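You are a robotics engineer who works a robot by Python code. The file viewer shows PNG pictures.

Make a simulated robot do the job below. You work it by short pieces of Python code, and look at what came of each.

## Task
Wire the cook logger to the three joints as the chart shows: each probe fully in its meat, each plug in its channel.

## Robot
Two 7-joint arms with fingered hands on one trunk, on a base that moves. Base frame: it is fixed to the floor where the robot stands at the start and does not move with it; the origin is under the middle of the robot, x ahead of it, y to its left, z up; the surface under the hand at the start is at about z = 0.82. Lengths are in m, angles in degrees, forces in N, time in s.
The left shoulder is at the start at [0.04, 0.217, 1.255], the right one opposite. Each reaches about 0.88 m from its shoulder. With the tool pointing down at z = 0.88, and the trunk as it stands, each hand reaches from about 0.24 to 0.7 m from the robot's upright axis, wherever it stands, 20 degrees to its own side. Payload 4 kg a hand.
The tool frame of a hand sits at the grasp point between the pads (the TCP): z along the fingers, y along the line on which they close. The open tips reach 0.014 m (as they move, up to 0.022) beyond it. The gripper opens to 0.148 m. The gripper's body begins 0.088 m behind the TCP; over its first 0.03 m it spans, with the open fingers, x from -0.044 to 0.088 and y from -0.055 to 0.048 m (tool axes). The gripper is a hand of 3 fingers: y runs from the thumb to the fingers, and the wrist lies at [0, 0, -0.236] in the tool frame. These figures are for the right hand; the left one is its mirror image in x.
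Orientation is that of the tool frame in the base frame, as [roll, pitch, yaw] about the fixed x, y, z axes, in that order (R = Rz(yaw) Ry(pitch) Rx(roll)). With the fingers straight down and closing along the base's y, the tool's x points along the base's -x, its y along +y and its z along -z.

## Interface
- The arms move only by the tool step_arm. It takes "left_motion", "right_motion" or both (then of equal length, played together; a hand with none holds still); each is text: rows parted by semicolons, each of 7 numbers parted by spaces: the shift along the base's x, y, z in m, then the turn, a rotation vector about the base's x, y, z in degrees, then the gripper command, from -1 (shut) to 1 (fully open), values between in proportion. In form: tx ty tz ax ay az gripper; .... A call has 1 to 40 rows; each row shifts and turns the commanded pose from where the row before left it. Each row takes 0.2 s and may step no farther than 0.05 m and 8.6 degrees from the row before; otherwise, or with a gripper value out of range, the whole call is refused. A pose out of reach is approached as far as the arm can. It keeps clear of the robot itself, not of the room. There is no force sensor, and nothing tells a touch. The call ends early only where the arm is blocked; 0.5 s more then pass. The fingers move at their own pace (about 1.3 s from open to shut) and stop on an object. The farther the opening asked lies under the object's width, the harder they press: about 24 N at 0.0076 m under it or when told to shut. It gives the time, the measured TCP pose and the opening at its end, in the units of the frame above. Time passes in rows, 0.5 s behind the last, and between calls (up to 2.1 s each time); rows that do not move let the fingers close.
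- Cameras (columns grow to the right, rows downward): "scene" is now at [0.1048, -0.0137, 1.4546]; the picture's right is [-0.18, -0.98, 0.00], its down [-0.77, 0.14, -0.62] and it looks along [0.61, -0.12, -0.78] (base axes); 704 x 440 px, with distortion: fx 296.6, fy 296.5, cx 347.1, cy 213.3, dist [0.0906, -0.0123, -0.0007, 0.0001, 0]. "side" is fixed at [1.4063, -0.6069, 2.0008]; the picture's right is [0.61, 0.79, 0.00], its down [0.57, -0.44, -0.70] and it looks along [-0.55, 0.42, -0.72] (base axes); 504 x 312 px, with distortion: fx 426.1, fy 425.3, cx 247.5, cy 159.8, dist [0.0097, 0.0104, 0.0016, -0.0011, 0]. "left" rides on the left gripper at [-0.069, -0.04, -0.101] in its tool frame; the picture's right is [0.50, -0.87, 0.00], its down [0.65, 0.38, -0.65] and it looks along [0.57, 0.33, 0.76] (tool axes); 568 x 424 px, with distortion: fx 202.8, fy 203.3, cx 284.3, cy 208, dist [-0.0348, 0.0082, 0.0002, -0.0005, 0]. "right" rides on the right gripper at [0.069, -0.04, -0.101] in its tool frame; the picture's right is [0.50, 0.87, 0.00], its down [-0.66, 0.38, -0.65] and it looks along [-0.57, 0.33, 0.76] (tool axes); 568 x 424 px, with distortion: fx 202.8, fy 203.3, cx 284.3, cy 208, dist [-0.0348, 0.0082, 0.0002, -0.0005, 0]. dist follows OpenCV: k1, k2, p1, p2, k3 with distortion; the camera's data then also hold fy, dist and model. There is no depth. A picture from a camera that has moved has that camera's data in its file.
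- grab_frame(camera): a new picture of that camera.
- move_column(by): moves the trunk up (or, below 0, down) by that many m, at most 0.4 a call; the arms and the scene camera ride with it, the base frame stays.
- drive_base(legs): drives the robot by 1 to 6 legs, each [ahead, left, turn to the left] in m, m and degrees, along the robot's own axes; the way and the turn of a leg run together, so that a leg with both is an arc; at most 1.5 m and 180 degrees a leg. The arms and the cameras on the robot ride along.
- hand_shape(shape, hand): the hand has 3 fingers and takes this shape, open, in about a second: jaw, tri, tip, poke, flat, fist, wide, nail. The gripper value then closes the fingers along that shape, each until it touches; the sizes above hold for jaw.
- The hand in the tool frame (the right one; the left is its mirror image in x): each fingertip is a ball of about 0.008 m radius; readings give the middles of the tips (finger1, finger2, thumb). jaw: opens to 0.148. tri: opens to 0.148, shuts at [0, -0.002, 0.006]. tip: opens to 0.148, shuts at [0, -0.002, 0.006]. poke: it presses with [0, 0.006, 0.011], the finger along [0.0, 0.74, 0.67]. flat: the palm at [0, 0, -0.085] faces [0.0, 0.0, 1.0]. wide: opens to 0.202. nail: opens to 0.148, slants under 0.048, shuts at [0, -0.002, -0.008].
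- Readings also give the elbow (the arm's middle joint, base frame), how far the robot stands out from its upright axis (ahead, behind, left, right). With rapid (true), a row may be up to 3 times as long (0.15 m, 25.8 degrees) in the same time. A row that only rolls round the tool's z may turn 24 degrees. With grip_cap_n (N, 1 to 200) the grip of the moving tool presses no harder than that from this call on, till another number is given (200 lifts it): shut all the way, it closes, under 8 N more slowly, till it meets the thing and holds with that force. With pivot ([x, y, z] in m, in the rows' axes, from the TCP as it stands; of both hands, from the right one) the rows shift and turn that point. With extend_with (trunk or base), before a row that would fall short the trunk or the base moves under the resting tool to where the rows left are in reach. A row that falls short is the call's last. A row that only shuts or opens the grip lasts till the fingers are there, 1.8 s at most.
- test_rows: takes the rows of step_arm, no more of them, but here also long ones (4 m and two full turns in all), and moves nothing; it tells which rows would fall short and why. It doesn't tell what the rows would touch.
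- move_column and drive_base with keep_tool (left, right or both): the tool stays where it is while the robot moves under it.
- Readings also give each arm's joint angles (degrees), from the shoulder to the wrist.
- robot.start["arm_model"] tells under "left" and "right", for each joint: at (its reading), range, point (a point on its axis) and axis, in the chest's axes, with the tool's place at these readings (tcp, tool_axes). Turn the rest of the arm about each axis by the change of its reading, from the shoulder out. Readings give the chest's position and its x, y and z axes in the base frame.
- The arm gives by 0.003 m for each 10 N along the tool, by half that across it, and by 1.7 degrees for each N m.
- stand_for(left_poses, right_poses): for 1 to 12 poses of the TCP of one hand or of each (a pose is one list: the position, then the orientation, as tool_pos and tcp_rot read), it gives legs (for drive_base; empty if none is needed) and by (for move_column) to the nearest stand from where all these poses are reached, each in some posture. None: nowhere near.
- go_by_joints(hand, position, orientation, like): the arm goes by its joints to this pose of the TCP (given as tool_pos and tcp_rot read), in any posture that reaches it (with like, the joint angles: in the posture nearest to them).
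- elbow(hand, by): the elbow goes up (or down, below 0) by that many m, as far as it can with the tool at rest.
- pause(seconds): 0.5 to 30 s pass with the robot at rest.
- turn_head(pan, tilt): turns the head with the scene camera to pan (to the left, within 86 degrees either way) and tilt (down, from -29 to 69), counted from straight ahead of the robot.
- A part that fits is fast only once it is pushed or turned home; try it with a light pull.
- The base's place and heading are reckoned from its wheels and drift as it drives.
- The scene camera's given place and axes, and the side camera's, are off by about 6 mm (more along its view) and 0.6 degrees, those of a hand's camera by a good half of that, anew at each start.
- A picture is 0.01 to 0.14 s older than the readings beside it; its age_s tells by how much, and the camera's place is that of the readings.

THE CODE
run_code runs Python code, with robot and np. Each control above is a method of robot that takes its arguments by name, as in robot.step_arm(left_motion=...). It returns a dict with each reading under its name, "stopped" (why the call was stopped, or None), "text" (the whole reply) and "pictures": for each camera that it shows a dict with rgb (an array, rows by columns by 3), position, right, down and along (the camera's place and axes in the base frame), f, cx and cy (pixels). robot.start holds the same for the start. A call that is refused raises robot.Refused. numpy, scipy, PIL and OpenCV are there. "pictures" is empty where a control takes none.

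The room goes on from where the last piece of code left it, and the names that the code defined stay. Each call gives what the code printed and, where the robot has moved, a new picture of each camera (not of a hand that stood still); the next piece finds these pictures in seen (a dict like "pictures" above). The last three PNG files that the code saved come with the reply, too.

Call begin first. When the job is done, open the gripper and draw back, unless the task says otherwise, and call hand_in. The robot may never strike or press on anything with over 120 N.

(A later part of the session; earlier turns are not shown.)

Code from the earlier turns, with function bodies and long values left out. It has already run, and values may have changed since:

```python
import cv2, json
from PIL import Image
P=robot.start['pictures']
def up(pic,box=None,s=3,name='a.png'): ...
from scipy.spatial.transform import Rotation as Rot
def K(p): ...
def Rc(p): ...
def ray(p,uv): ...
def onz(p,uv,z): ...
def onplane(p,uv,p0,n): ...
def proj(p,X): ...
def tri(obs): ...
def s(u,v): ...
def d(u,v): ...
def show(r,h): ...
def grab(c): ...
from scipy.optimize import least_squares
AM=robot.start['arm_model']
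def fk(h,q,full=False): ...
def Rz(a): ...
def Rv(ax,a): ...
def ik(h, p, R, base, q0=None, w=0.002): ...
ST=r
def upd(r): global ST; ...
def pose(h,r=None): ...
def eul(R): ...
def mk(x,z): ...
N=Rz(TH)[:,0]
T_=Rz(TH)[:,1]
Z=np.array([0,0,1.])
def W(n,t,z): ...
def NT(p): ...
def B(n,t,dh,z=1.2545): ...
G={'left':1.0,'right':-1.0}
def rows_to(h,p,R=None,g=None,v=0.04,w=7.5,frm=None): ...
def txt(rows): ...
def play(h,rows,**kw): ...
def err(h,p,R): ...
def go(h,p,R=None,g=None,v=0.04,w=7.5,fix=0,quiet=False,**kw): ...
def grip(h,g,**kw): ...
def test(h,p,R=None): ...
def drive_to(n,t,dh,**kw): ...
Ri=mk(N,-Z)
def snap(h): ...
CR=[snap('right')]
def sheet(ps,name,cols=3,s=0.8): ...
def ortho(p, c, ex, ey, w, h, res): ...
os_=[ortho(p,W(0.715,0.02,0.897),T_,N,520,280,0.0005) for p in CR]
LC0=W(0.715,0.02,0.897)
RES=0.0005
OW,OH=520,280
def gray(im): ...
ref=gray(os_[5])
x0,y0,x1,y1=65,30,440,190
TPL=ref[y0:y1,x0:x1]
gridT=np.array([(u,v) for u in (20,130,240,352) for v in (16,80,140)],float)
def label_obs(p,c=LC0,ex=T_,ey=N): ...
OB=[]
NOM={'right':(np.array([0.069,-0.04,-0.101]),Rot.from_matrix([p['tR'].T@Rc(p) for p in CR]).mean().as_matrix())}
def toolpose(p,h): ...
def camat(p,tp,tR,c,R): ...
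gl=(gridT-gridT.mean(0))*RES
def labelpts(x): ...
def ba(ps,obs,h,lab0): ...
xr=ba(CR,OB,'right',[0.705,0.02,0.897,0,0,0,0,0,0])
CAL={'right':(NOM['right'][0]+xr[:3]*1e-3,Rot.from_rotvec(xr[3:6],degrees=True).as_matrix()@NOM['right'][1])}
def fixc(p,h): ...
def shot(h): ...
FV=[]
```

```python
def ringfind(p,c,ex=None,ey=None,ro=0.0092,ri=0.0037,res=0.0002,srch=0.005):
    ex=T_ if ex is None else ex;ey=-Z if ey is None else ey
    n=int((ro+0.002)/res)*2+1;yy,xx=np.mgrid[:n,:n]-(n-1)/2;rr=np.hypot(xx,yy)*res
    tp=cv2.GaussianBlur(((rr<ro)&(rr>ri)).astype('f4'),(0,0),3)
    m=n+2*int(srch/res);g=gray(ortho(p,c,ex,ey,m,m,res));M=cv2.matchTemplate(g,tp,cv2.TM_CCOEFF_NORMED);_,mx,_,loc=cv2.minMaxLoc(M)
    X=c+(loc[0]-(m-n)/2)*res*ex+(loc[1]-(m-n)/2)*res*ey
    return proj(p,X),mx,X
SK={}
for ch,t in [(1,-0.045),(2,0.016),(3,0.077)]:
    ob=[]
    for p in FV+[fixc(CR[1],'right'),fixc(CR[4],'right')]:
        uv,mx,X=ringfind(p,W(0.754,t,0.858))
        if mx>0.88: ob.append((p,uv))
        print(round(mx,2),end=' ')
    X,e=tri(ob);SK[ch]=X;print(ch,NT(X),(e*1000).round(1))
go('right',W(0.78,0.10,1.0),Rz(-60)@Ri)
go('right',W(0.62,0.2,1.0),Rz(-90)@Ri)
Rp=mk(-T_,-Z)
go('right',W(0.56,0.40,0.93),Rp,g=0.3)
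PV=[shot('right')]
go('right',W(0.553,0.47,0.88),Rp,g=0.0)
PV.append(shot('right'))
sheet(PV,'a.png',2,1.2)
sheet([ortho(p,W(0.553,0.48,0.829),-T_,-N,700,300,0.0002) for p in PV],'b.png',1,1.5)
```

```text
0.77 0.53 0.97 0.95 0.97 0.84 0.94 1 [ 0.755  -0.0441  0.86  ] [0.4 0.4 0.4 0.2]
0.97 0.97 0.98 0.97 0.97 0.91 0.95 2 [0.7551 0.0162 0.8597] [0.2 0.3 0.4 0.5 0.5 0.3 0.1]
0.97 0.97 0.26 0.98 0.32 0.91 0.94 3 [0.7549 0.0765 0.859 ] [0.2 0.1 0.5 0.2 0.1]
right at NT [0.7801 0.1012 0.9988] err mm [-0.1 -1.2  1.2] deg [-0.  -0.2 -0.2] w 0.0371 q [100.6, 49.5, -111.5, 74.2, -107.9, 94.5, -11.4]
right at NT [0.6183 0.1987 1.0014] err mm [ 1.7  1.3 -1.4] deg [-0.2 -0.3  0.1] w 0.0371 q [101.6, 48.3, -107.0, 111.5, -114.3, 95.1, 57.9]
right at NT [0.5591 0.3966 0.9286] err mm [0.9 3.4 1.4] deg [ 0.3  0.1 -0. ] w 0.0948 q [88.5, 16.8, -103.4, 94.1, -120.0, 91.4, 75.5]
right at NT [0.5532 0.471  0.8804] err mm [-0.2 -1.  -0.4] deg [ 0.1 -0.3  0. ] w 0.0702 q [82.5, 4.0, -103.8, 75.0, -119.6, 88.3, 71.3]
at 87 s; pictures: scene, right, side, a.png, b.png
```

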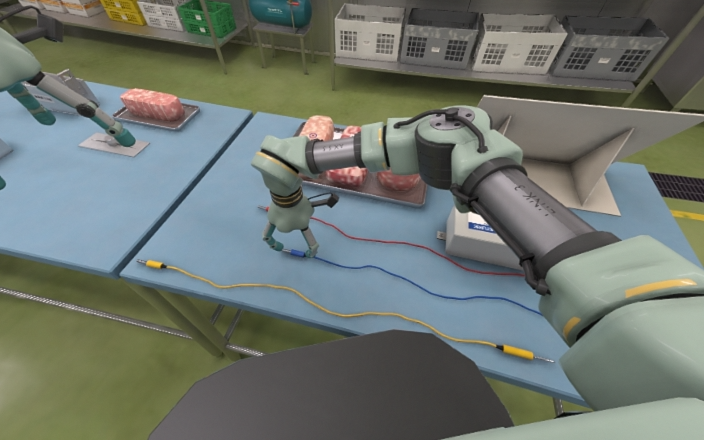

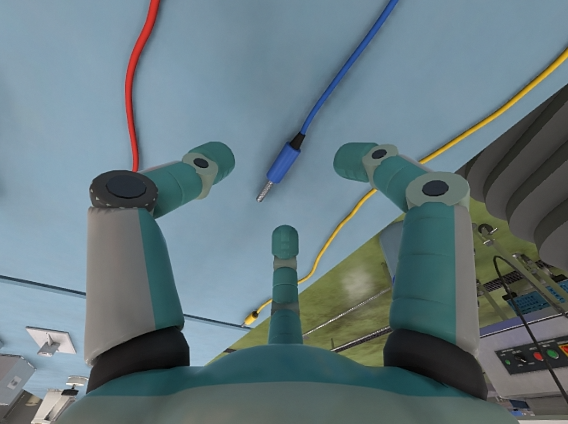

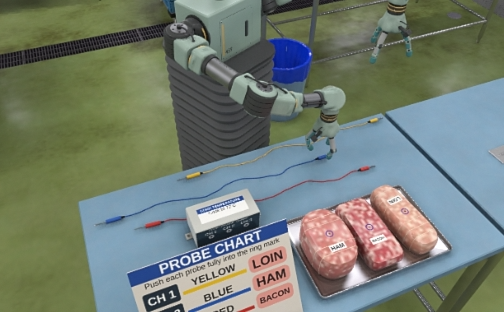

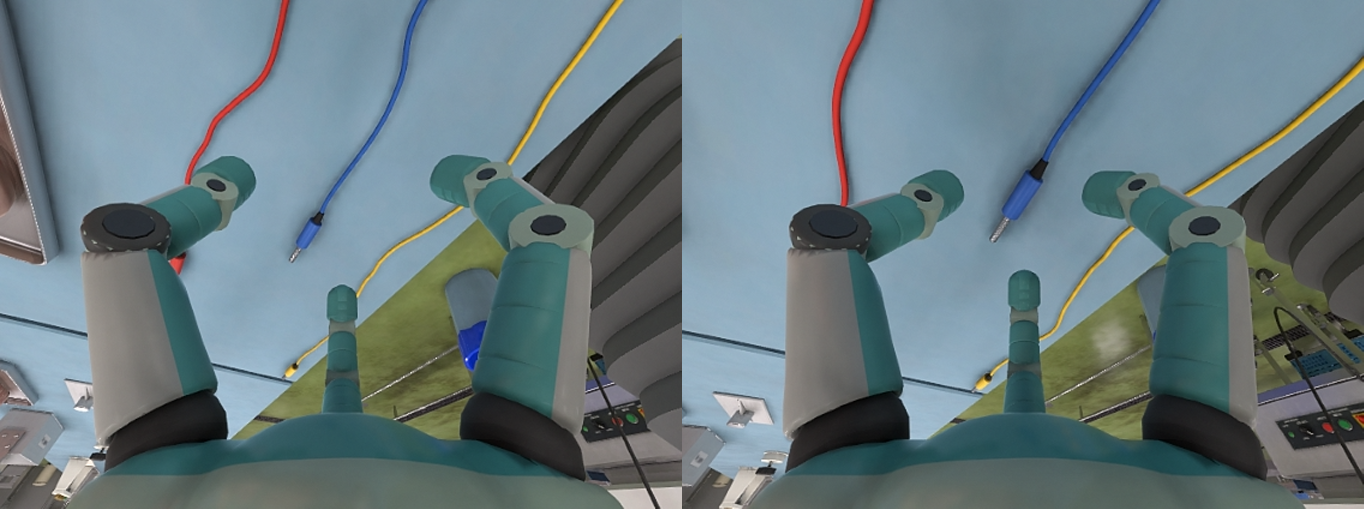

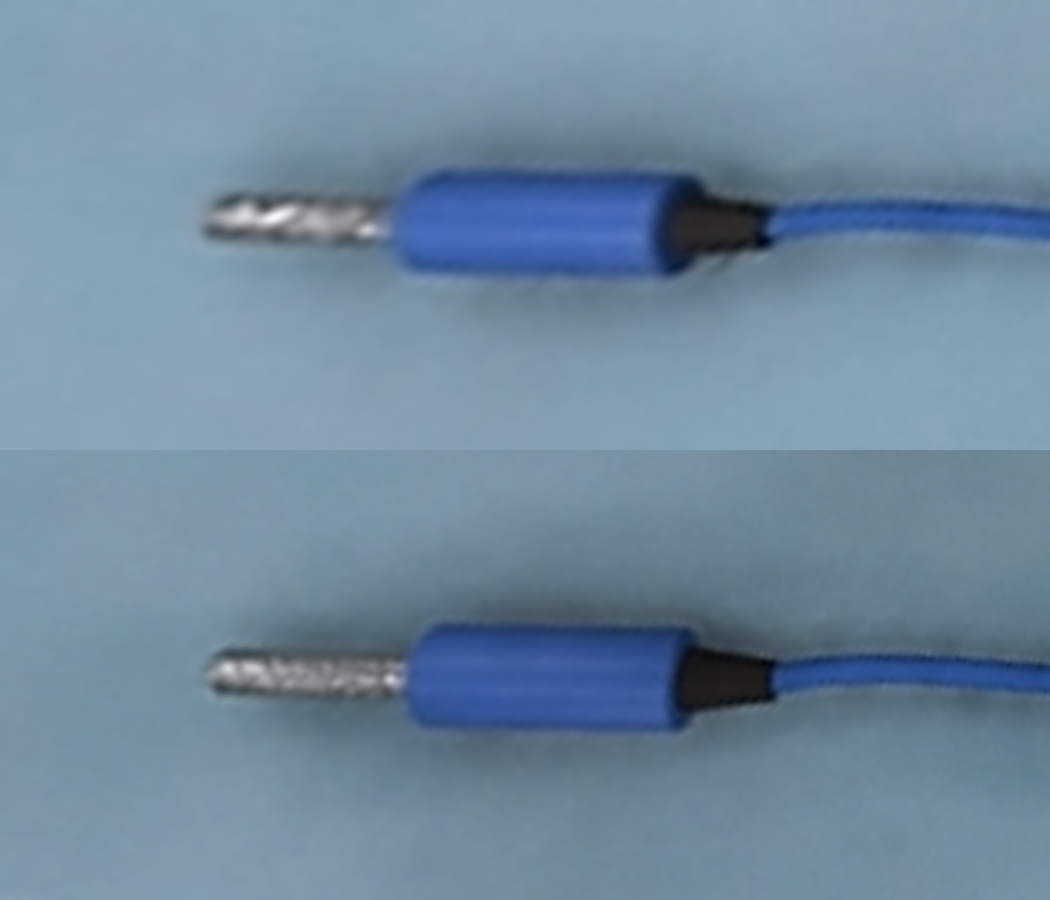

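```python
ims=[]
for shp in ['flat','poke','fist','wide']:
    r=upd(robot.hand_shape(shape=shp,hand='left'));show(r,'left')
    for g in [0.5,0,-0.5,-0.75]:
        r=play('left',[np.r_[0,0,0,0,0,0,g]]*2);print(g,end=' ');show(r,'left')
        if g in(0,-0.75): ims.append(grab('left'))
sheet(ims,'a.png',4,0.65)
r=upd(robot.hand_shape(shape='jaw',hand='left'));G['left']=1
def bl(i,x,y): return proj(PV[i],W(0.553,0.48,0.829)-T_*((x/1.5-349.5)*0.0002)-N*((y/1.5-149.5)*0.0002))
print([ (NT(a),b) for a,b in [tri([(PV[0],bl(0,203,220)),(PV[1],bl(1,207,672-450))]),tri([(PV[0],bl(0,768,224)),(PV[1],bl(1,775,680-450))])]])
```

```text
left flat w 0.0002 [[-0.0193, 0.0163, 0.0157], [0.0211, 0.0107, 0.0159], [-0.0002, 0.0311, -0.0069]]
0.5 left flat w 0.0002 [[-0.0136, 0.0121, 0.0147], [0.0154, 0.0072, 0.0156], [0.0, 0.0344, -0.0112]]
0 left flat w 0.0002 [[-0.0136, 0.0121, 0.0147], [0.0154, 0.0072, 0.0156], [0.0, 0.0344, -0.0112]]
-0.5 left flat w 0.0002 [[-0.0136, 0.0121, 0.0147], [0.0154, 0.0072, 0.0156], [0.0, 0.0344, -0.0112]]
-0.75 left flat w 0.0002 [[-0.0136, 0.0121, 0.0147], [0.0154, 0.0072, 0.0156], [0.0, 0.0344, -0.0112]]
left poke w 0.0002 [[-0.0144, 0.0086, -0.0308], [0.0145, 0.0083, -0.0311], [0.0005, 0.002, 0.0053]]
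0.5 left poke w 0.0002 [[-0.0161, 0.0082, -0.0319], [0.0167, 0.0105, -0.0328], [0.0005, -0.0004, 0.0068]]
0 left poke w 0.0002 [[-0.0161, 0.0082, -0.0319], [0.0167, 0.0105, -0.0328], [0.0005, -0.0004, 0.0068]]
-0.5 left poke w 0.0002 [[-0.0161, 0.0082, -0.0319], [0.0167, 0.0105, -0.0328], [0.0005, -0.0004, 0.0068]]
-0.75 left poke w 0.0002 [[-0.0161, 0.0082, -0.0319], [0.0167, 0.0105, -0.0328], [0.0005, -0.0004, 0.0068]]
left fist w 0.0002 [[0.0143, -0.0089, -0.0167], [-0.0146, -0.0213, -0.0375], [-0.0001, 0.0344, -0.0375]]
0.5 left fist w 0.0002 [[0.0148, -0.0106, -0.0186], [-0.015, -0.022, -0.0372], [0.0002, 0.033, -0.0393]]
0 left fist w 0.0002 [[0.0151, -0.0102, -0.0191], [-0.0149, -0.0223, -0.038], [0.0002, 0.0329, -0.0388]]
-0.5 left fist w 0.0002 [[0.0151, -0.0102, -0.0191], [-0.0149, -0.0223, -0.038], [-0.0001, 0.0343, -0.0387]]
-0.75 left fist w 0.0002 [[0.0159, -0.0107, -0.0188], [-0.0158, -0.0223, -0.0383], [-0.0008, 0.0344, -0.0377]]
left wide w 0.1678 [[-0.0798, 0.0451, 0.0021], [0.0776, 0.0411, 0.0035], [-0.0006, -0.1007, -0.0055]]
0.5 left wide w 0.1487 [[-0.0717, 0.0414, 0.0046], [0.0717, 0.0414, 0.0055], [0.0, -0.0841, 0.0051]]
0 left wide w 0.1003 [[-0.0496, 0.029, 0.0061], [0.0509, 0.0293, 0.0067], [-0.0002, -0.0584, 0.0057]]
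-0.5 left wide w 0.0494 [[-0.0282, 0.0157, 0.0062], [0.0284, 0.0176, 0.006], [-0.0003, -0.0332, 0.0064]]
-0.75 left wide w 0.0258 [[-0.0172, 0.0097, 0.0063], [0.0171, 0.0108, 0.0052], [0.0004, -0.0201, 0.0043]]
[(array([0.5542, 0.5197, 0.8323]), array([0.0001, 0.0001])), (array([0.5535, 0.4455, 0.8326]), array([0.0003, 0.0003]))]
at 167 s; pictures: scene, right, side, a.png
```

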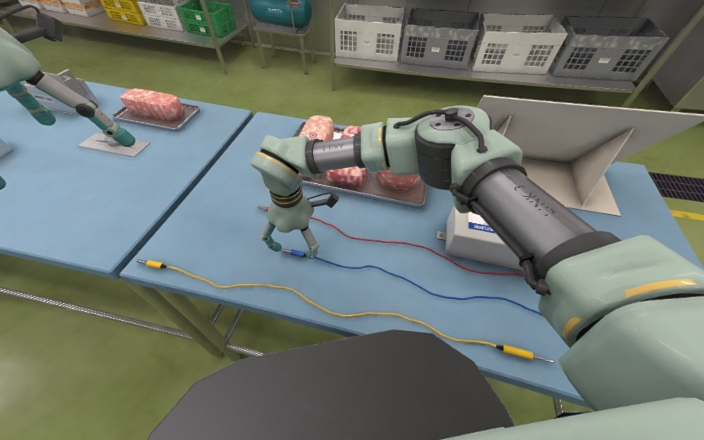

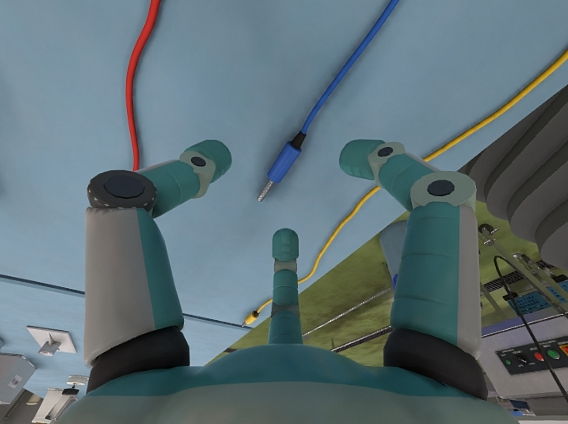

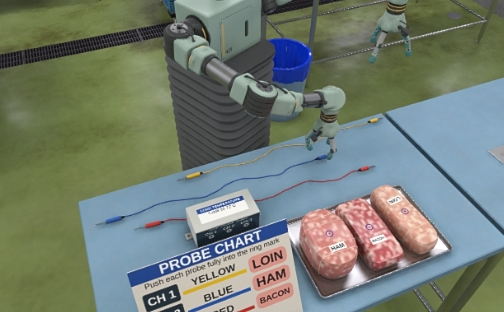

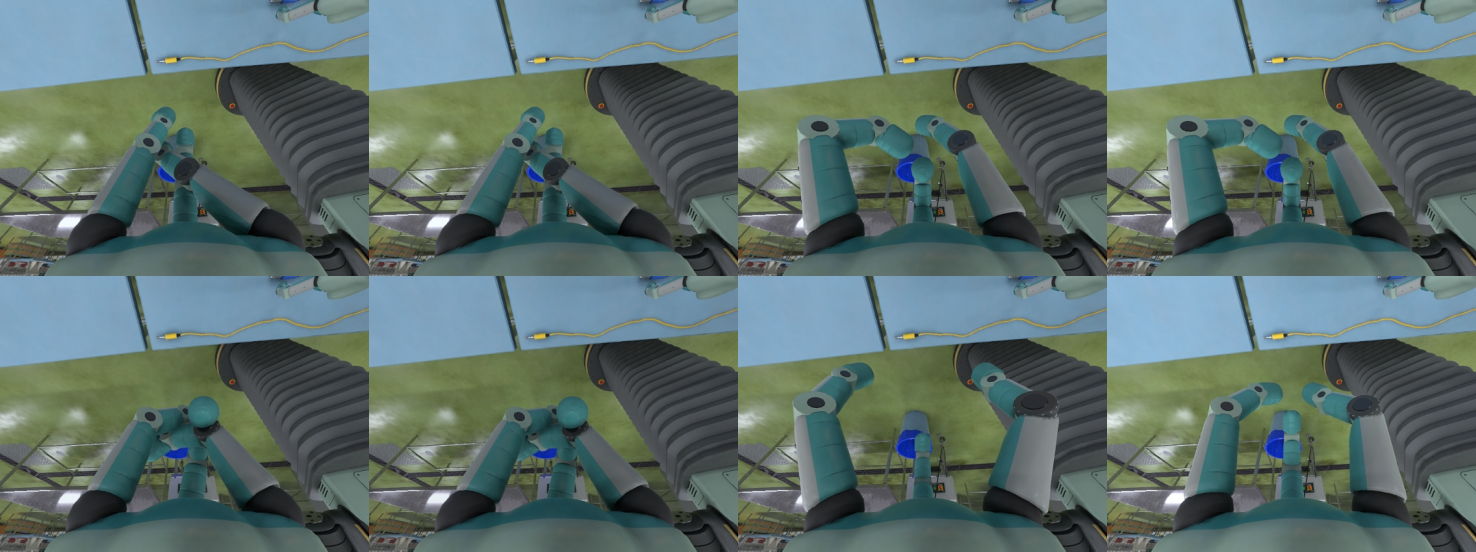

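```python
print(ST['right_width'])
go('right',W(0.56,0.36,0.97),Rp,g=0.2)
r=drive_to(0.10,0.45,25)
RV=[]
c=W(0.67,0.60,0.83)
for yaw,tt in [(0,(-0.04,0.02,0.06)),(50,(-0.03,0.02,0.06)),(110,(-0.02,0.01,0.065)),(-60,(-0.04,0.02,0.06)),(0,(0.0,0.0,0.05))]:
    R=Rz(yaw)@Rp
    go('right',c-R@np.array(tt)+[0,0,0.02*(yaw!=0)],R,g=0.0)
    RV.append(shot('right'))
sheet([ortho(p,c,-T_,-N,700,300,0.0002) for p in RV],'b.png',2,1)
```

```text
0.0733
right at NT [0.5611 0.3592 0.971 ] err mm [-1.1  0.8 -1. ] deg [-0.1  0.2  0. ] w 0.0881 q [93.2, 23.4, -102.1, 102.5, -118.1, 94.0, 75.5]
base NT [0.0957 0.4481] dh 25.0
right at NT [0.6886 0.5615 0.8902] err mm [ 1.4 -1.5 -0.2] deg [-0.2 -0.  -0.2] w 0.074 q [85.0, 22.7, -105.0, 72.1, -114.4, 85.7, 49.9]
right at NT [0.7068 0.5967 0.9084] err mm [-1.  -0.6  1.6] deg [0.3 0.1 0.2] w 0.074 q [88.0, 15.2, -108.7, 60.2, -107.3, 85.9, -5.5]
right at NT [0.6857 0.6162 0.9162] err mm [-0.3  0.  -1.2] deg [-0.1 -0.  -0.1] w 0.074 q [90.4, 13.4, -111.9, 63.6, -103.7, 83.6, -60.8]
right at NT [0.6444 0.5617 0.9081] err mm [1.  0.9 1.9] deg [-0.  -0.   0.3] w 0.074 q [82.7, 25.6, -97.4, 84.8, -124.2, 94.1, 117.3]
right at NT [0.671  0.6023 0.881 ] err mm [-1.  -2.3 -1. ] deg [0.2 0.1 0.1] w 0.074 q [83.5, 16.7, -104.4, 68.5, -115.4, 86.1, 52.6]
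at 185 s; pictures: scene, right, left, side, b.png
```

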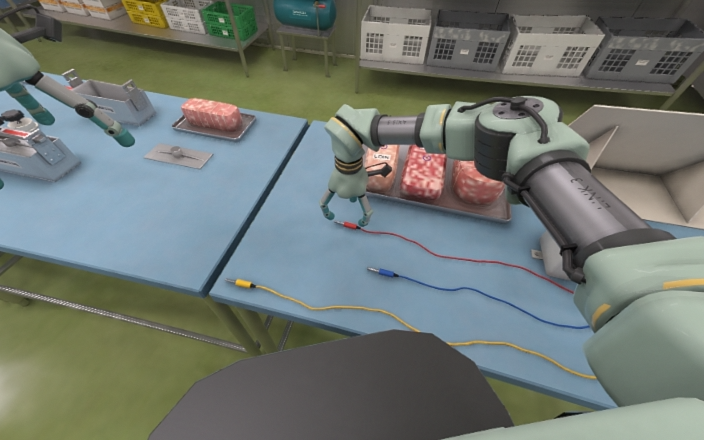

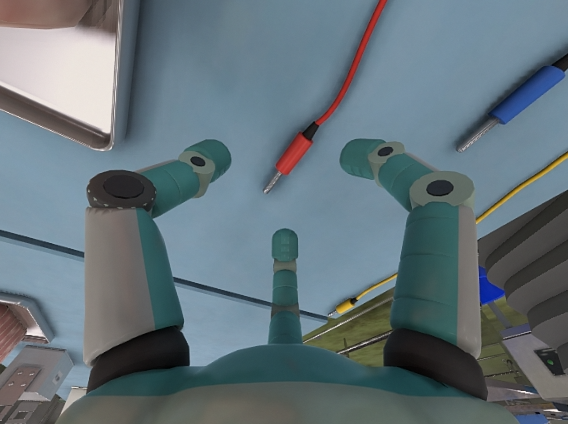

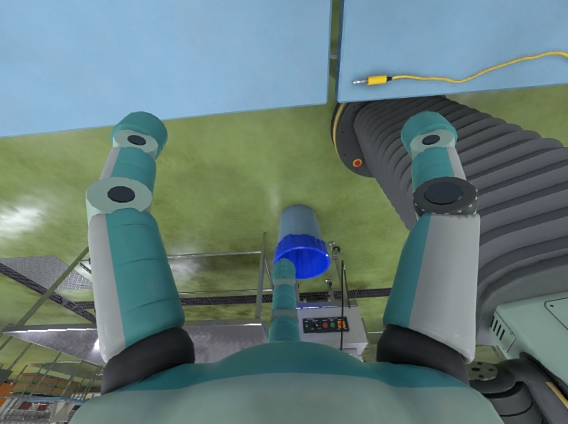

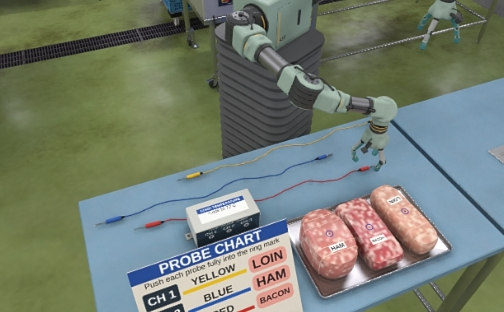

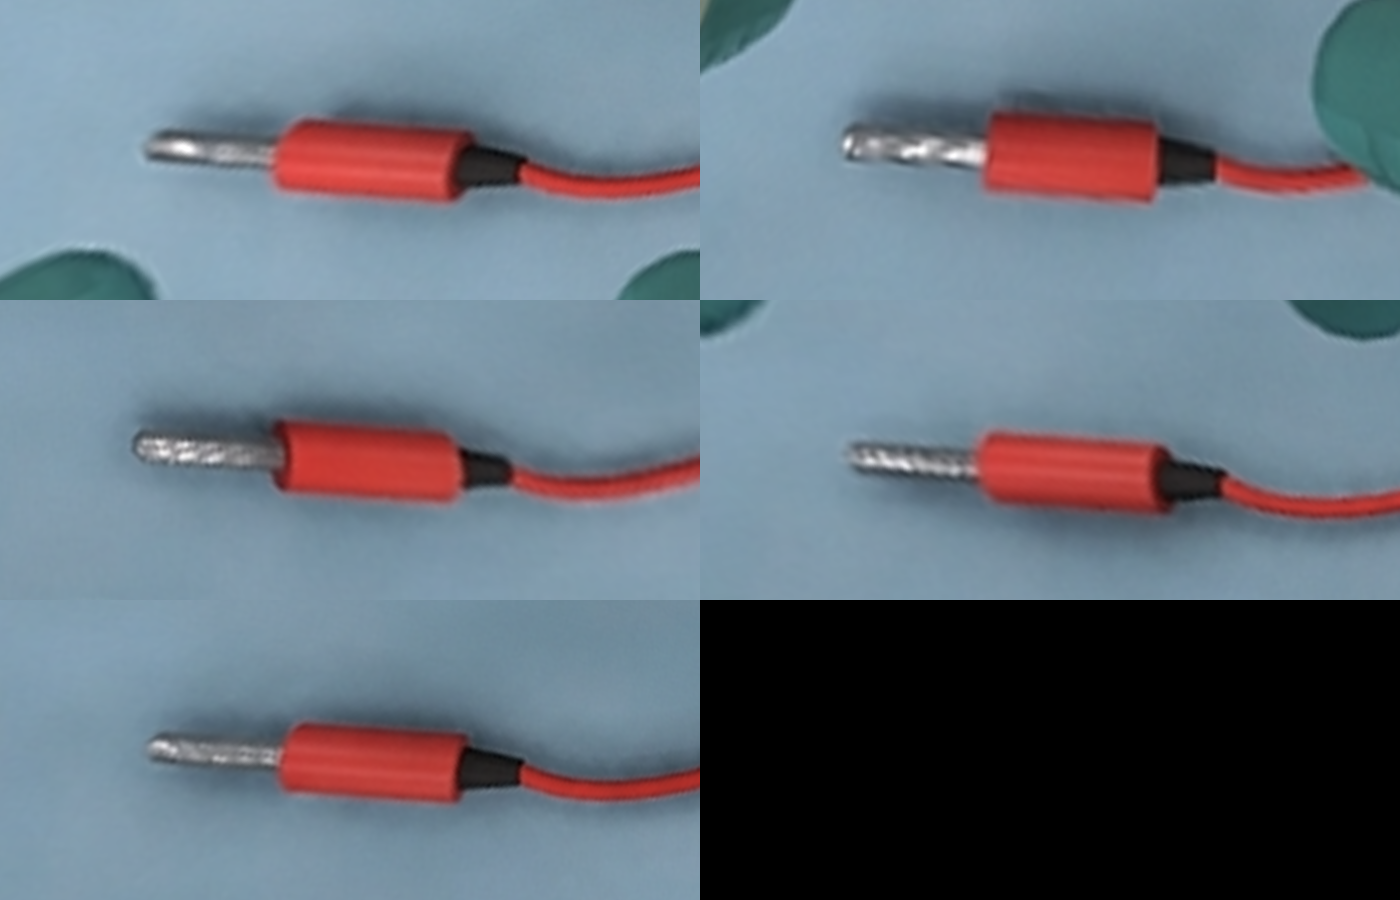

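```python
def o2i(p,c,ex,ey,w,h,res,x,y): return proj(p,c+ex*(x-(w-1)/2)*res+ey*(y-(h-1)/2)*res)
tips=[(157,147),(156,143),(148,147),(162,158),(163,148)]
ends=[(525,171),(516,168),(512,171),(526,184),(521,174)]
fr=[(287,156),(287,151),(283,156),(289,168),(290,158)]
re=[(460,167),(458,162),(452,168),(462,180),(460,168)]
out=[]
for L in (tips,fr,re,ends):
    X,e=tri([(p,o2i(p,c,-T_,-N,700,300,0.0002,*xy)) for p,xy in zip(RV,L)]);out.append(X);print(NT(X),(e*1000).round(1))
print([np.linalg.norm(out[i]-out[i+1]) for i in range(3)])
```

```text
[0.6695 0.6398 0.8273] [0.9 0.2 0.1 0.3 0.5]
[0.6678 0.6131 0.828 ] [0.7 0.6 0.5 0.9 0.2]
[0.6654 0.5786 0.8275] [0.6 0.5 0.4 0.7 0.1]
[0.6644 0.5661 0.827 ] [0.2 0.3 0.4 0.3 0.2]
[np.float64(0.02668432374174722), np.float64(0.03463008224661905), np.float64(0.012512293835454493)]
at 185 s; pictures: none, as the robot has not moved
```

```python
def unit(v): v=np.array(v,float);return v/np.linalg.norm(v)
def grasp_pose(front,a,s_tcp,lean=5,skew=8,lat=-0.0035,ztab=0.8205,clear=0.0003):
    a=unit([a[0],a[1],0]);R=mk(-a,-Z)
    R=R@Rot.from_euler('z',-skew,degrees=True).as_matrix()
    l=R@np.array([-np.sin(np.radians(skew)),np.cos(np.radians(skew)),0])
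    ax=np.cross(-Z,a)   # turning the fingers toward the pin
    R=Rv(ax,lean)@R if lean else R
    mid=np.array(front)-a*s_tcp-l*lat;mid[2]=ztab+0.008+clear+0.0175*np.sin(np.radians(lean))
    return mid-R[:,2]*0.006,R
a=unit(out[0]-out[3]);front=out[1]
gp,gR=grasp_pose(front,a,0.0262)
print(NT(gp),'pin in tool',gR.T@a,'front in tool',gR.T@(front-gp))
def gw(w): return w/0.074-1
go('right',gp+[0,0,0.025],gR,g=gw(0.04),fix=1)
p1=shot('right')
go('right',gp+[0,0,0.006],gR,v=0.01,fix=1)
p2=shot('right');show(ST,'right')
def mark(p,pts,box=None,s=4,col=(255,255,0),balls=None):
    box=box or (0,0,p['rgb'].shape[1],p['rgb'].shape[0])
    im=cv2.resize(np.ascontiguousarray(p['rgb'][box[1]:box[3],box[0]:box[2]]),None,fx=s,fy=s,interpolation=cv2.INTER_CUBIC)
    f=lambda uv:tuple(int(round(16*((uv[i]-box[i]+0.5)*s-0.5))) for i in (0,1))
    for X in pts: cv2.circle(im,f(proj(p,X)),32,col,-1,cv2.LINE_AA,4)
    for X,rad in (balls or []): cv2.circle(im,f(proj(p,X)),int(16*s*p['f']*rad/((X-p['position'])@p['along'])),col,1,cv2.LINE_AA,4)
    return im
def tipsW(p,h): return [(p['tp']+p['tR']@np.array(x),0.008) for x in ST[h+'_fingertips']]
sheet([mark(p,out,(200,120,380,270),4,balls=tipsW(p,'right')) for p in (p1,p2)],'a.png',2,1)
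```

```text
[0.6624 0.5867 0.8363] pin in tool [-0.9869 -0.1387  0.0823] front in tool [-0.0252 -0.0071  0.0106]
right at NT [0.6626 0.5881 0.8621] err mm [-0.2 -1.4 -0.8] deg [ 0.3  0.2 -0.2] w 0.0399 q [80.6, 22.5, -102.7, 76.3, -117.3, 79.4, 53.9]
right at NT [0.662  0.5858 0.8423] err mm [0.4 0.9 0. ] deg [ 0.1 -0.  -0.1] w 0.0407 q [78.4, 22.0, -102.6, 74.3, -117.5, 77.6, 53.3]
right jaw w 0.0407 [[0.0238, 0.0138, 0.0059], [-0.0239, 0.014, 0.0063], [-0.0003, -0.0278, 0.006]]
at 188 s; pictures: scene, right, side, a.png
```

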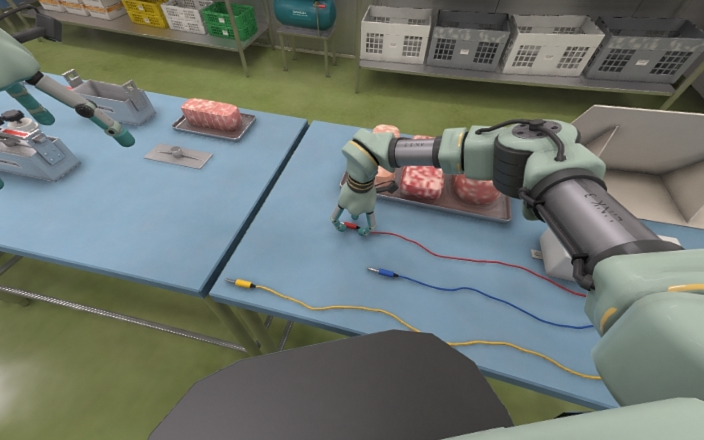

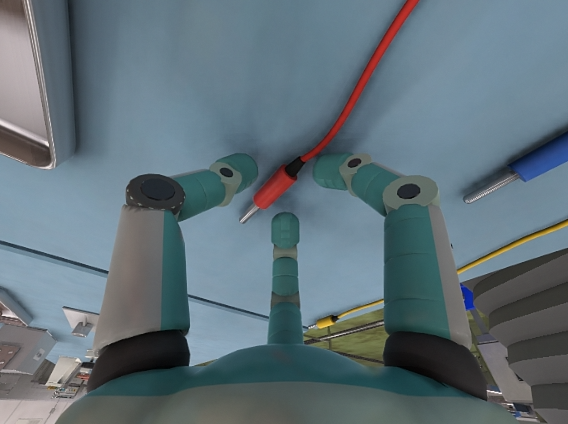

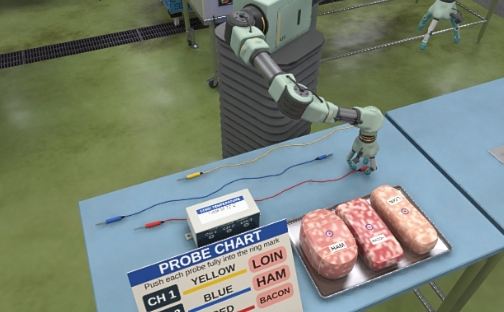

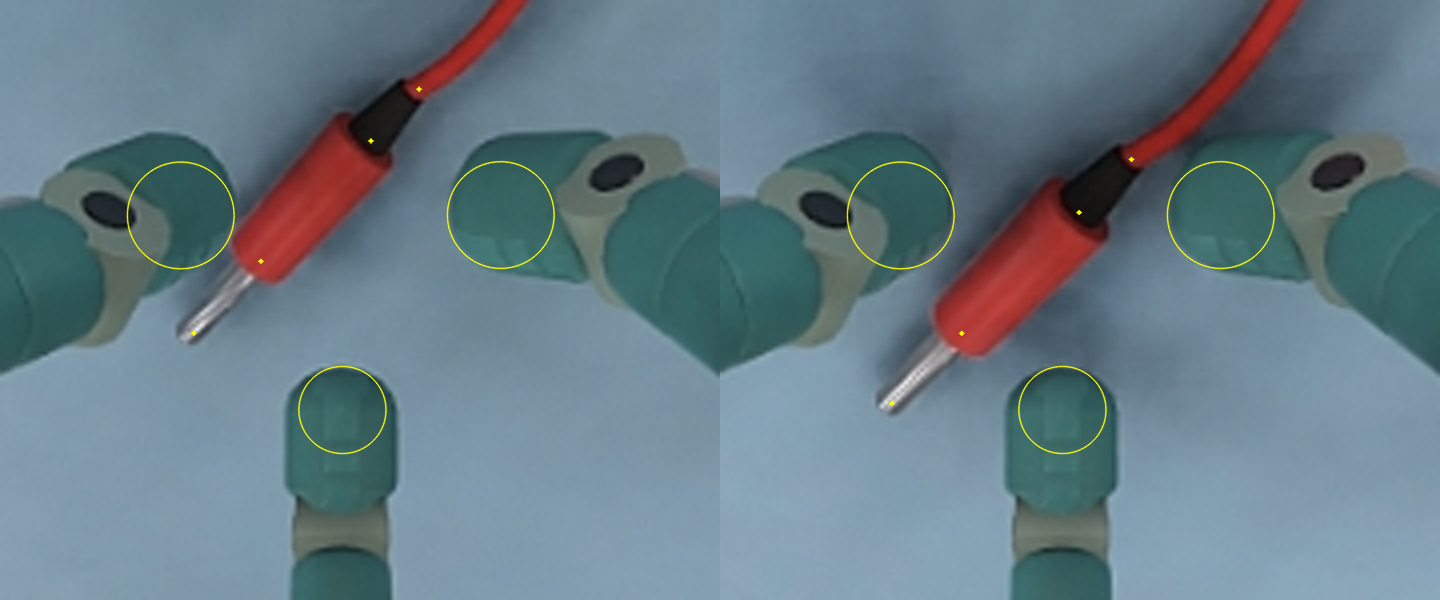

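```python
go('right',gp,gR,v=0.004,fix=1);show(ST,'right')
p1=shot('right');m1=mark(p1,out,(200,120,380,270),4,balls=tipsW(p1,'right'))
grip('right',-1,grip_cap_n=12)
upd(robot.pause(seconds=0.7));show(ST,'right')
p2=shot('right');m2=mark(p2,out,(200,120,380,270),4,balls=tipsW(p2,'right'))
go('right',gp+[0,0,0.02],gR,v=0.005);show(ST,'right')
p3=shot('right');m3=mark(p3,[],(200,120,380,270),4,balls=tipsW(p3,'right'))
sheet([m1,m2,m3],'a.png',2,1)
```

```text
right at NT [0.6627 0.5874 0.8366] err mm [-0.3 -0.7 -0.3] deg [-0.2 -0.1 -0.1] w 0.0401 q [77.8, 21.5, -102.6, 73.2, -117.5, 77.2, 52.9]
right jaw w 0.0401 [[0.0238, 0.0138, 0.0059], [-0.0239, 0.014, 0.0063], [-0.0003, -0.0278, 0.006]]
right jaw w 0.0158 [[0.011, 0.0094, 0.0036], [-0.0092, 0.0074, 0.0032], [0.0002, -0.0135, 0.0067]]
right jaw w 0.0156 [[0.0106, 0.0084, 0.005], [-0.0092, 0.0074, 0.0032], [0.0002, -0.0147, 0.006]]
right at NT [0.6611 0.5862 0.8557] err mm [1.4 0.5 0.6] deg [-0.   0.2  0.1] w 0.0152 q [79.8, 22.6, -102.6, 76.1, -117.8, 78.6, 54.4]
right jaw w 0.0152 [[0.011, 0.0069, 0.0047], [-0.0097, 0.0072, 0.0045], [0.0002, -0.0147, 0.006]]
at 193 s; pictures: scene, right, side, a.png
```

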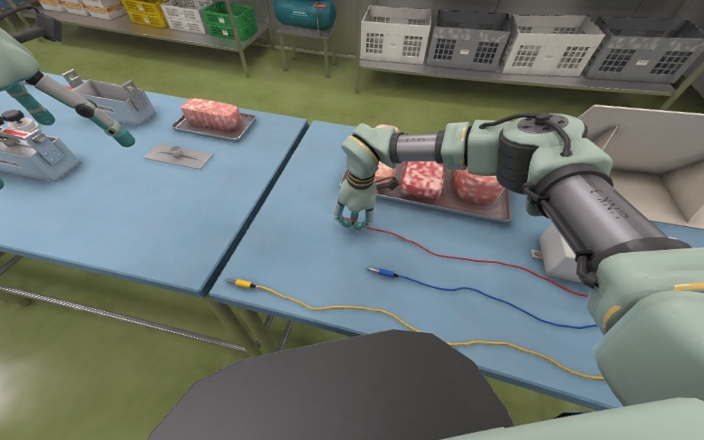

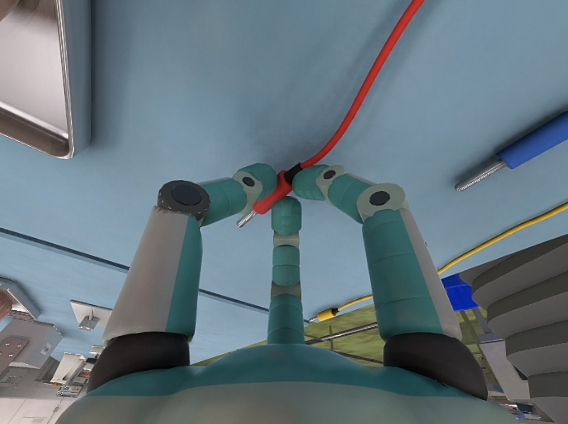

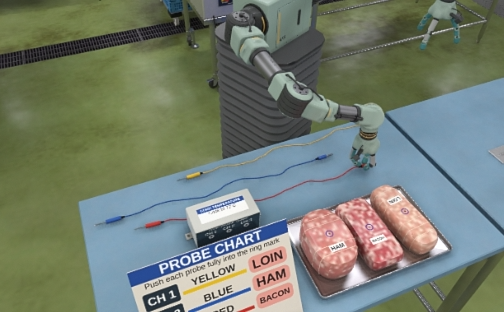

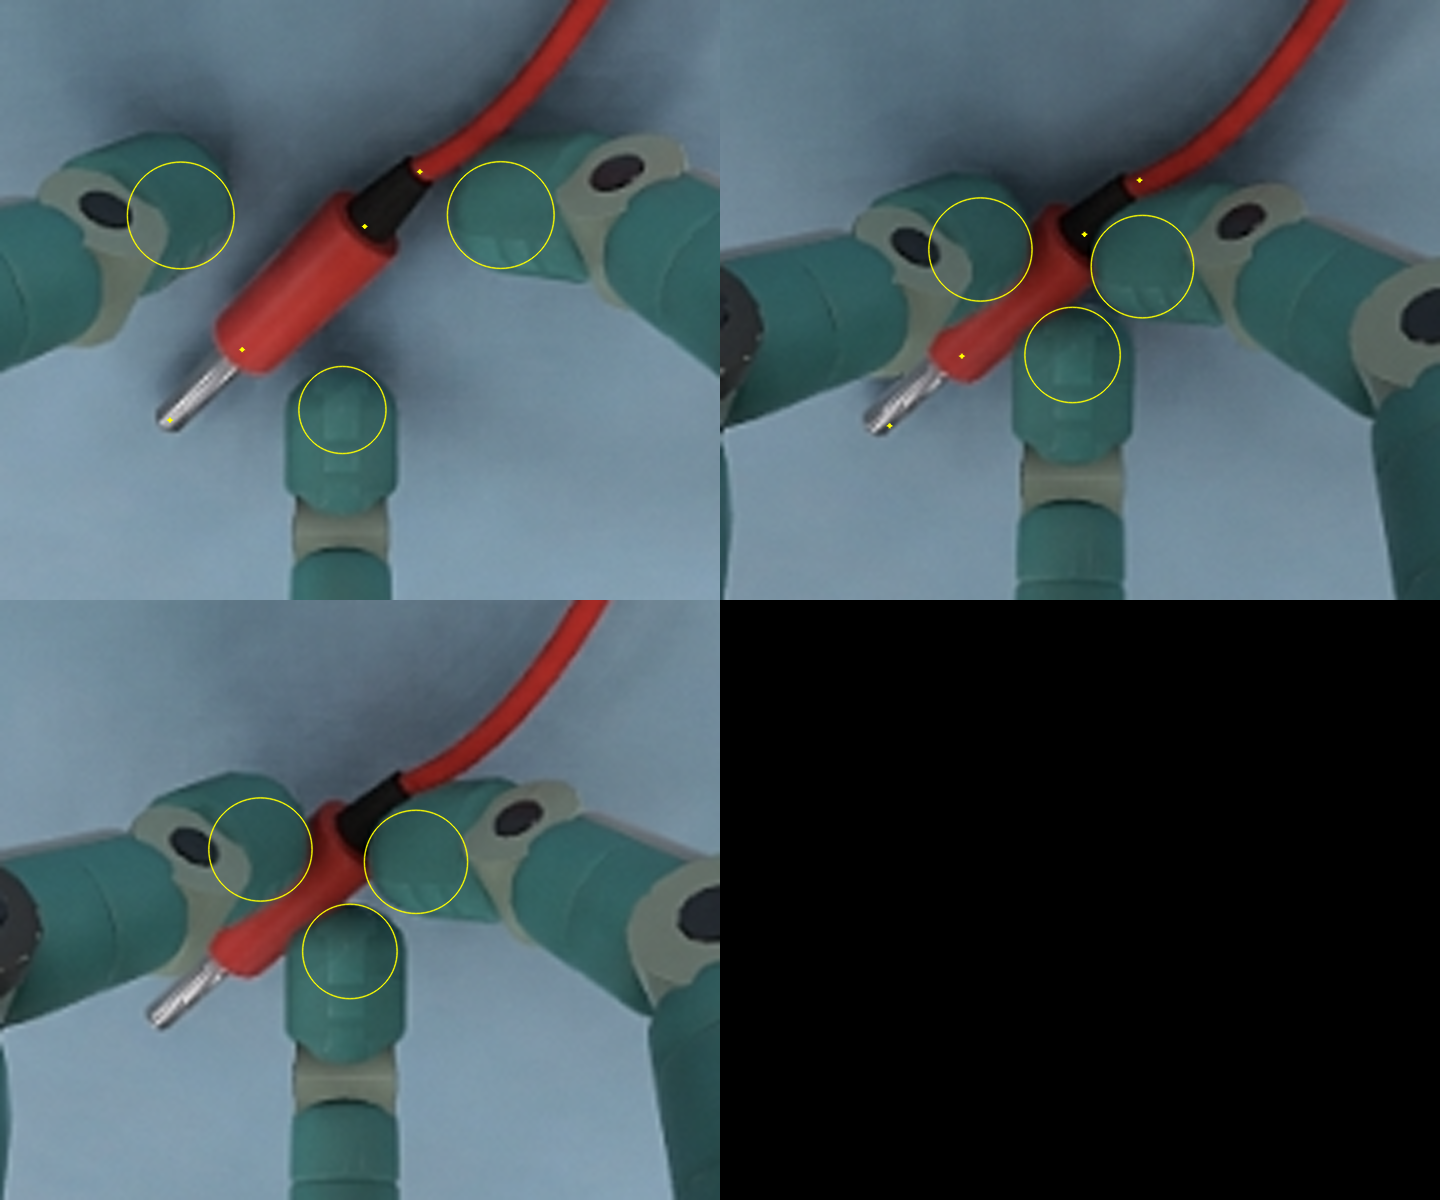

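```python
def base(): c=ST['chest position'];return (c[0],c[1],ST['robot x, y, heading'][2],c[2])
def iks(h,p,R,n=12,b=None):
    rg=np.array(AM[h]['range']);rs=np.random.RandomState(0);res=[]
    for i in range(n):
        q0=ST[h+'_joint angles'] if i==0 else rs.uniform(rg[:,0],rg[:,1])*0.6+0.4*np.array(AM[h]['at'])
        q,e=ik(h,p,R,b or base(),q0)
        if e<0.002:res.append(q.round(0))
    return res
NOM['left']=(np.array([-0.069,-0.04,-0.101]),pose('left',robot.start)[1].T@Rc(P['left']))
CAL['left']=NOM['left']
go('right',W(0.62,0.575,0.96),gR,v=0.015);show(ST,'right')
X=pose('right')[0]+[0,0,-0.006]
for zd,xd in [(N-T_,-Z),(N-T_,np.cross(Z,N-T_)),(N-0.5*T_,-Z),(N-0.5*T_,np.cross(Z,N-0.5*T_)),(N-0.5*T_,-np.cross(Z,N-0.5*T_))]:
    R=mk(xd,zd);p=X-R@np.array([-0.025,-0.015,0.08])
    print(NT(p),'cam',NT(p+R@NOM['left'][0]),ik('left',p,R,base(),ST['left_joint angles']));test('left',p,R)
```

```text
right at NT [0.6216 0.5773 0.9584] err mm [-1.6 -2.3  1.6] deg [ 0.  -0.1  0.2] w 0.0154 q [90.6, 27.8, -101.0, 94.0, -116.7, 88.2, 61.7]
right jaw w 0.0154 [[0.011, 0.0069, 0.0047], [-0.0097, 0.0072, 0.0045], [-0.0001, -0.0144, 0.0053]]
[0.5756 0.6445 0.9274] cam [0.4759 0.6876 0.9964] (array([  58.2192,   34.1403, -103.4709,   87.4277, -120.4221,  -35.5741,  -71.2318]), np.float64(0.00012766737960342444))
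every row is in reach
left fingertips at the last pose, as now bent (base frame): [[0.755, 0.496, 0.998], [0.756, 0.496, 0.856], [0.65, 0.434, 0.927]]
[0.5827 0.6516 0.9674] cam [0.4625 0.6742 0.9274] (array([  55.2896,   37.1309,  -91.32  ,   92.266 , -138.501 ,  -25.4101, -149.8991]), np.float64(8.834787977595451e-05))
left hand would fall short: row 11, 12, 13, 14, 15, 16, 17, 18, 19, 20, 21, 22, 23 (row 11: joint 5 at its end (1 is at the shoulder); short by 0.011 m and 5.0 degrees; another posture of the arm reaches the last pose; with extend_with the robot looks for a place from which the rows are in reach)
left fingertips at the last pose, as now bent (base frame): [[0.668, 0.443, 1.008], [0.79, 0.515, 1.008], [0.729, 0.479, 0.885]]
[0.5567 0.6265 0.9274] cam [0.4485 0.6359 0.9964] (array([  38.0591,   34.9383,  -83.2853,  104.0606,  -69.6768,  -26.8938, -141.4772]), np.float64(0.0001769782446694903))
left hand would fall short: row 10 (row 10: joint 5 at its end (1 is at the shoulder); short by 0.02 m and 4.0 degrees; another posture of the arm reaches the last pose; with extend_with the robot looks for a place from which the rows are in reach)
left fingertips at the last pose, as now bent (base frame): [[0.726, 0.494, 0.998], [0.726, 0.494, 0.856], [0.645, 0.401, 0.927]]
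[0.5612 0.6355 0.9674] cam [0.44   0.6189 0.9274] (array([  20.4152,   29.5451,  -50.7482,  109.5227, -161.    ,    9.802 , -169.    ]), np.float64(0.001718056984090436))
left hand would fall short: row 10, 11, 12, 13, 14, 15, 16, 17, 18, 19, 20, 21 (row 10: joint 5 at its end (1 is at the shoulder); short by 0.014 m and 5.0 degrees; another posture of the arm reaches the last pose; with extend_with the robot looks for a place from which the rows are in reach)
left fingertips at the last pose, as now bent (base frame): [[0.658, 0.417, 1.007], [0.751, 0.523, 1.007], [0.705, 0.47, 0.884]]
[0.5388 0.5907 0.9374] cam [0.4793 0.6976 0.9774] (array([ 29.4829,  32.1066, -74.7859, 109.8825, -54.397 , -23.6611, -76.2569]), np.float64(0.00013384614103822422))
every row is in reach
left fingertips at the last pose, as now bent (base frame): [[0.719, 0.487, 0.896], [0.626, 0.379, 0.896], [0.673, 0.433, 1.019]]
at 195 s; pictures: scene, right, side
```

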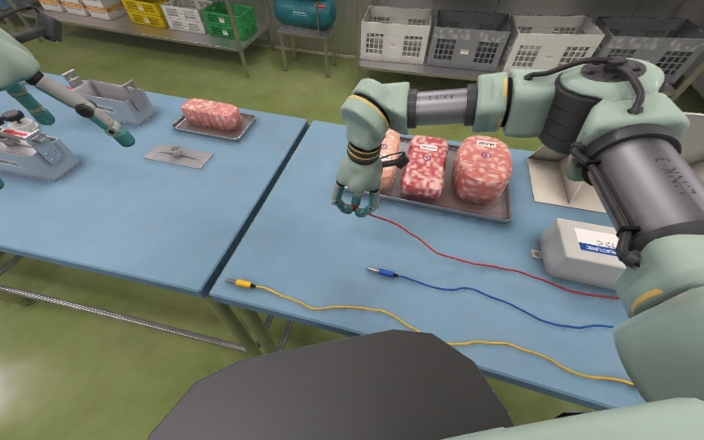

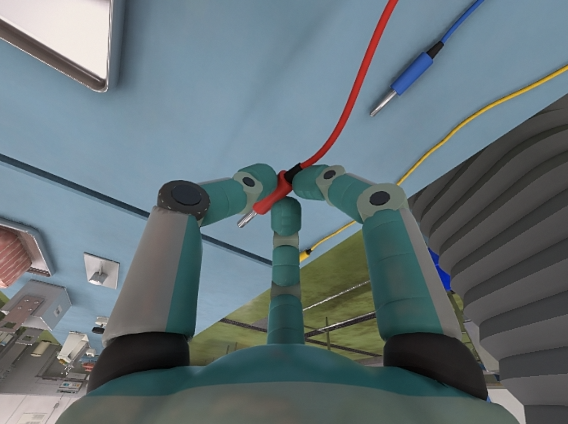

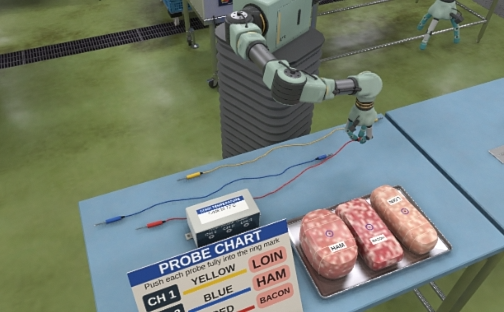

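```python
zd=unit(N-T_-0.1*Z);RL=mk(-np.cross(Z,zd)-0.3*Z,zd);pL=X-RL@np.array([-0.025,-0.015,0.075])
t=test('left',pL-0.08*zd,RL)
if t.startswith('every'):
    go('left',pL-0.08*zd,RL,g=-0.9)
    go('left',pL,RL,v=0.02)
    L1=shot('left');R1=shot('right');show(ST,'right')
    uv=proj(L1,X).astype(int)
    Image.fromarray(mark(L1,[],(uv[0]-90,uv[1]-80,uv[0]+90,uv[1]+80),6,balls=tipsW(R1,'right'))).save('a.png')
```

```text
every row is in reach
left fingertips at the last pose, as now bent (base frame): [[0.72, 0.565, 0.922], [0.602, 0.498, 0.881], [0.635, 0.506, 1.019]]
left at NT [0.4963 0.6732 0.9405] err mm [1.  0.6 1.3] deg [-0.2 -0.3 -0.1] w 0.0056 q [24.4, 43.2, -53.1, 105.2, -53.1, 25.3, -113.2]
left at NT [0.5533 0.6183 0.9365] err mm [ 0.4 -0.9 -0.3] deg [0.  0.4 0.1] w 0.0069 q [32.2, 33.3, -61.0, 98.9, -57.3, 18.8, -106.5]
right jaw w 0.0154 [[0.011, 0.0069, 0.0047], [-0.0097, 0.0072, 0.0045], [-0.0001, -0.0144, 0.0053]]
at 201 s; pictures: scene, left, side, a.png
```

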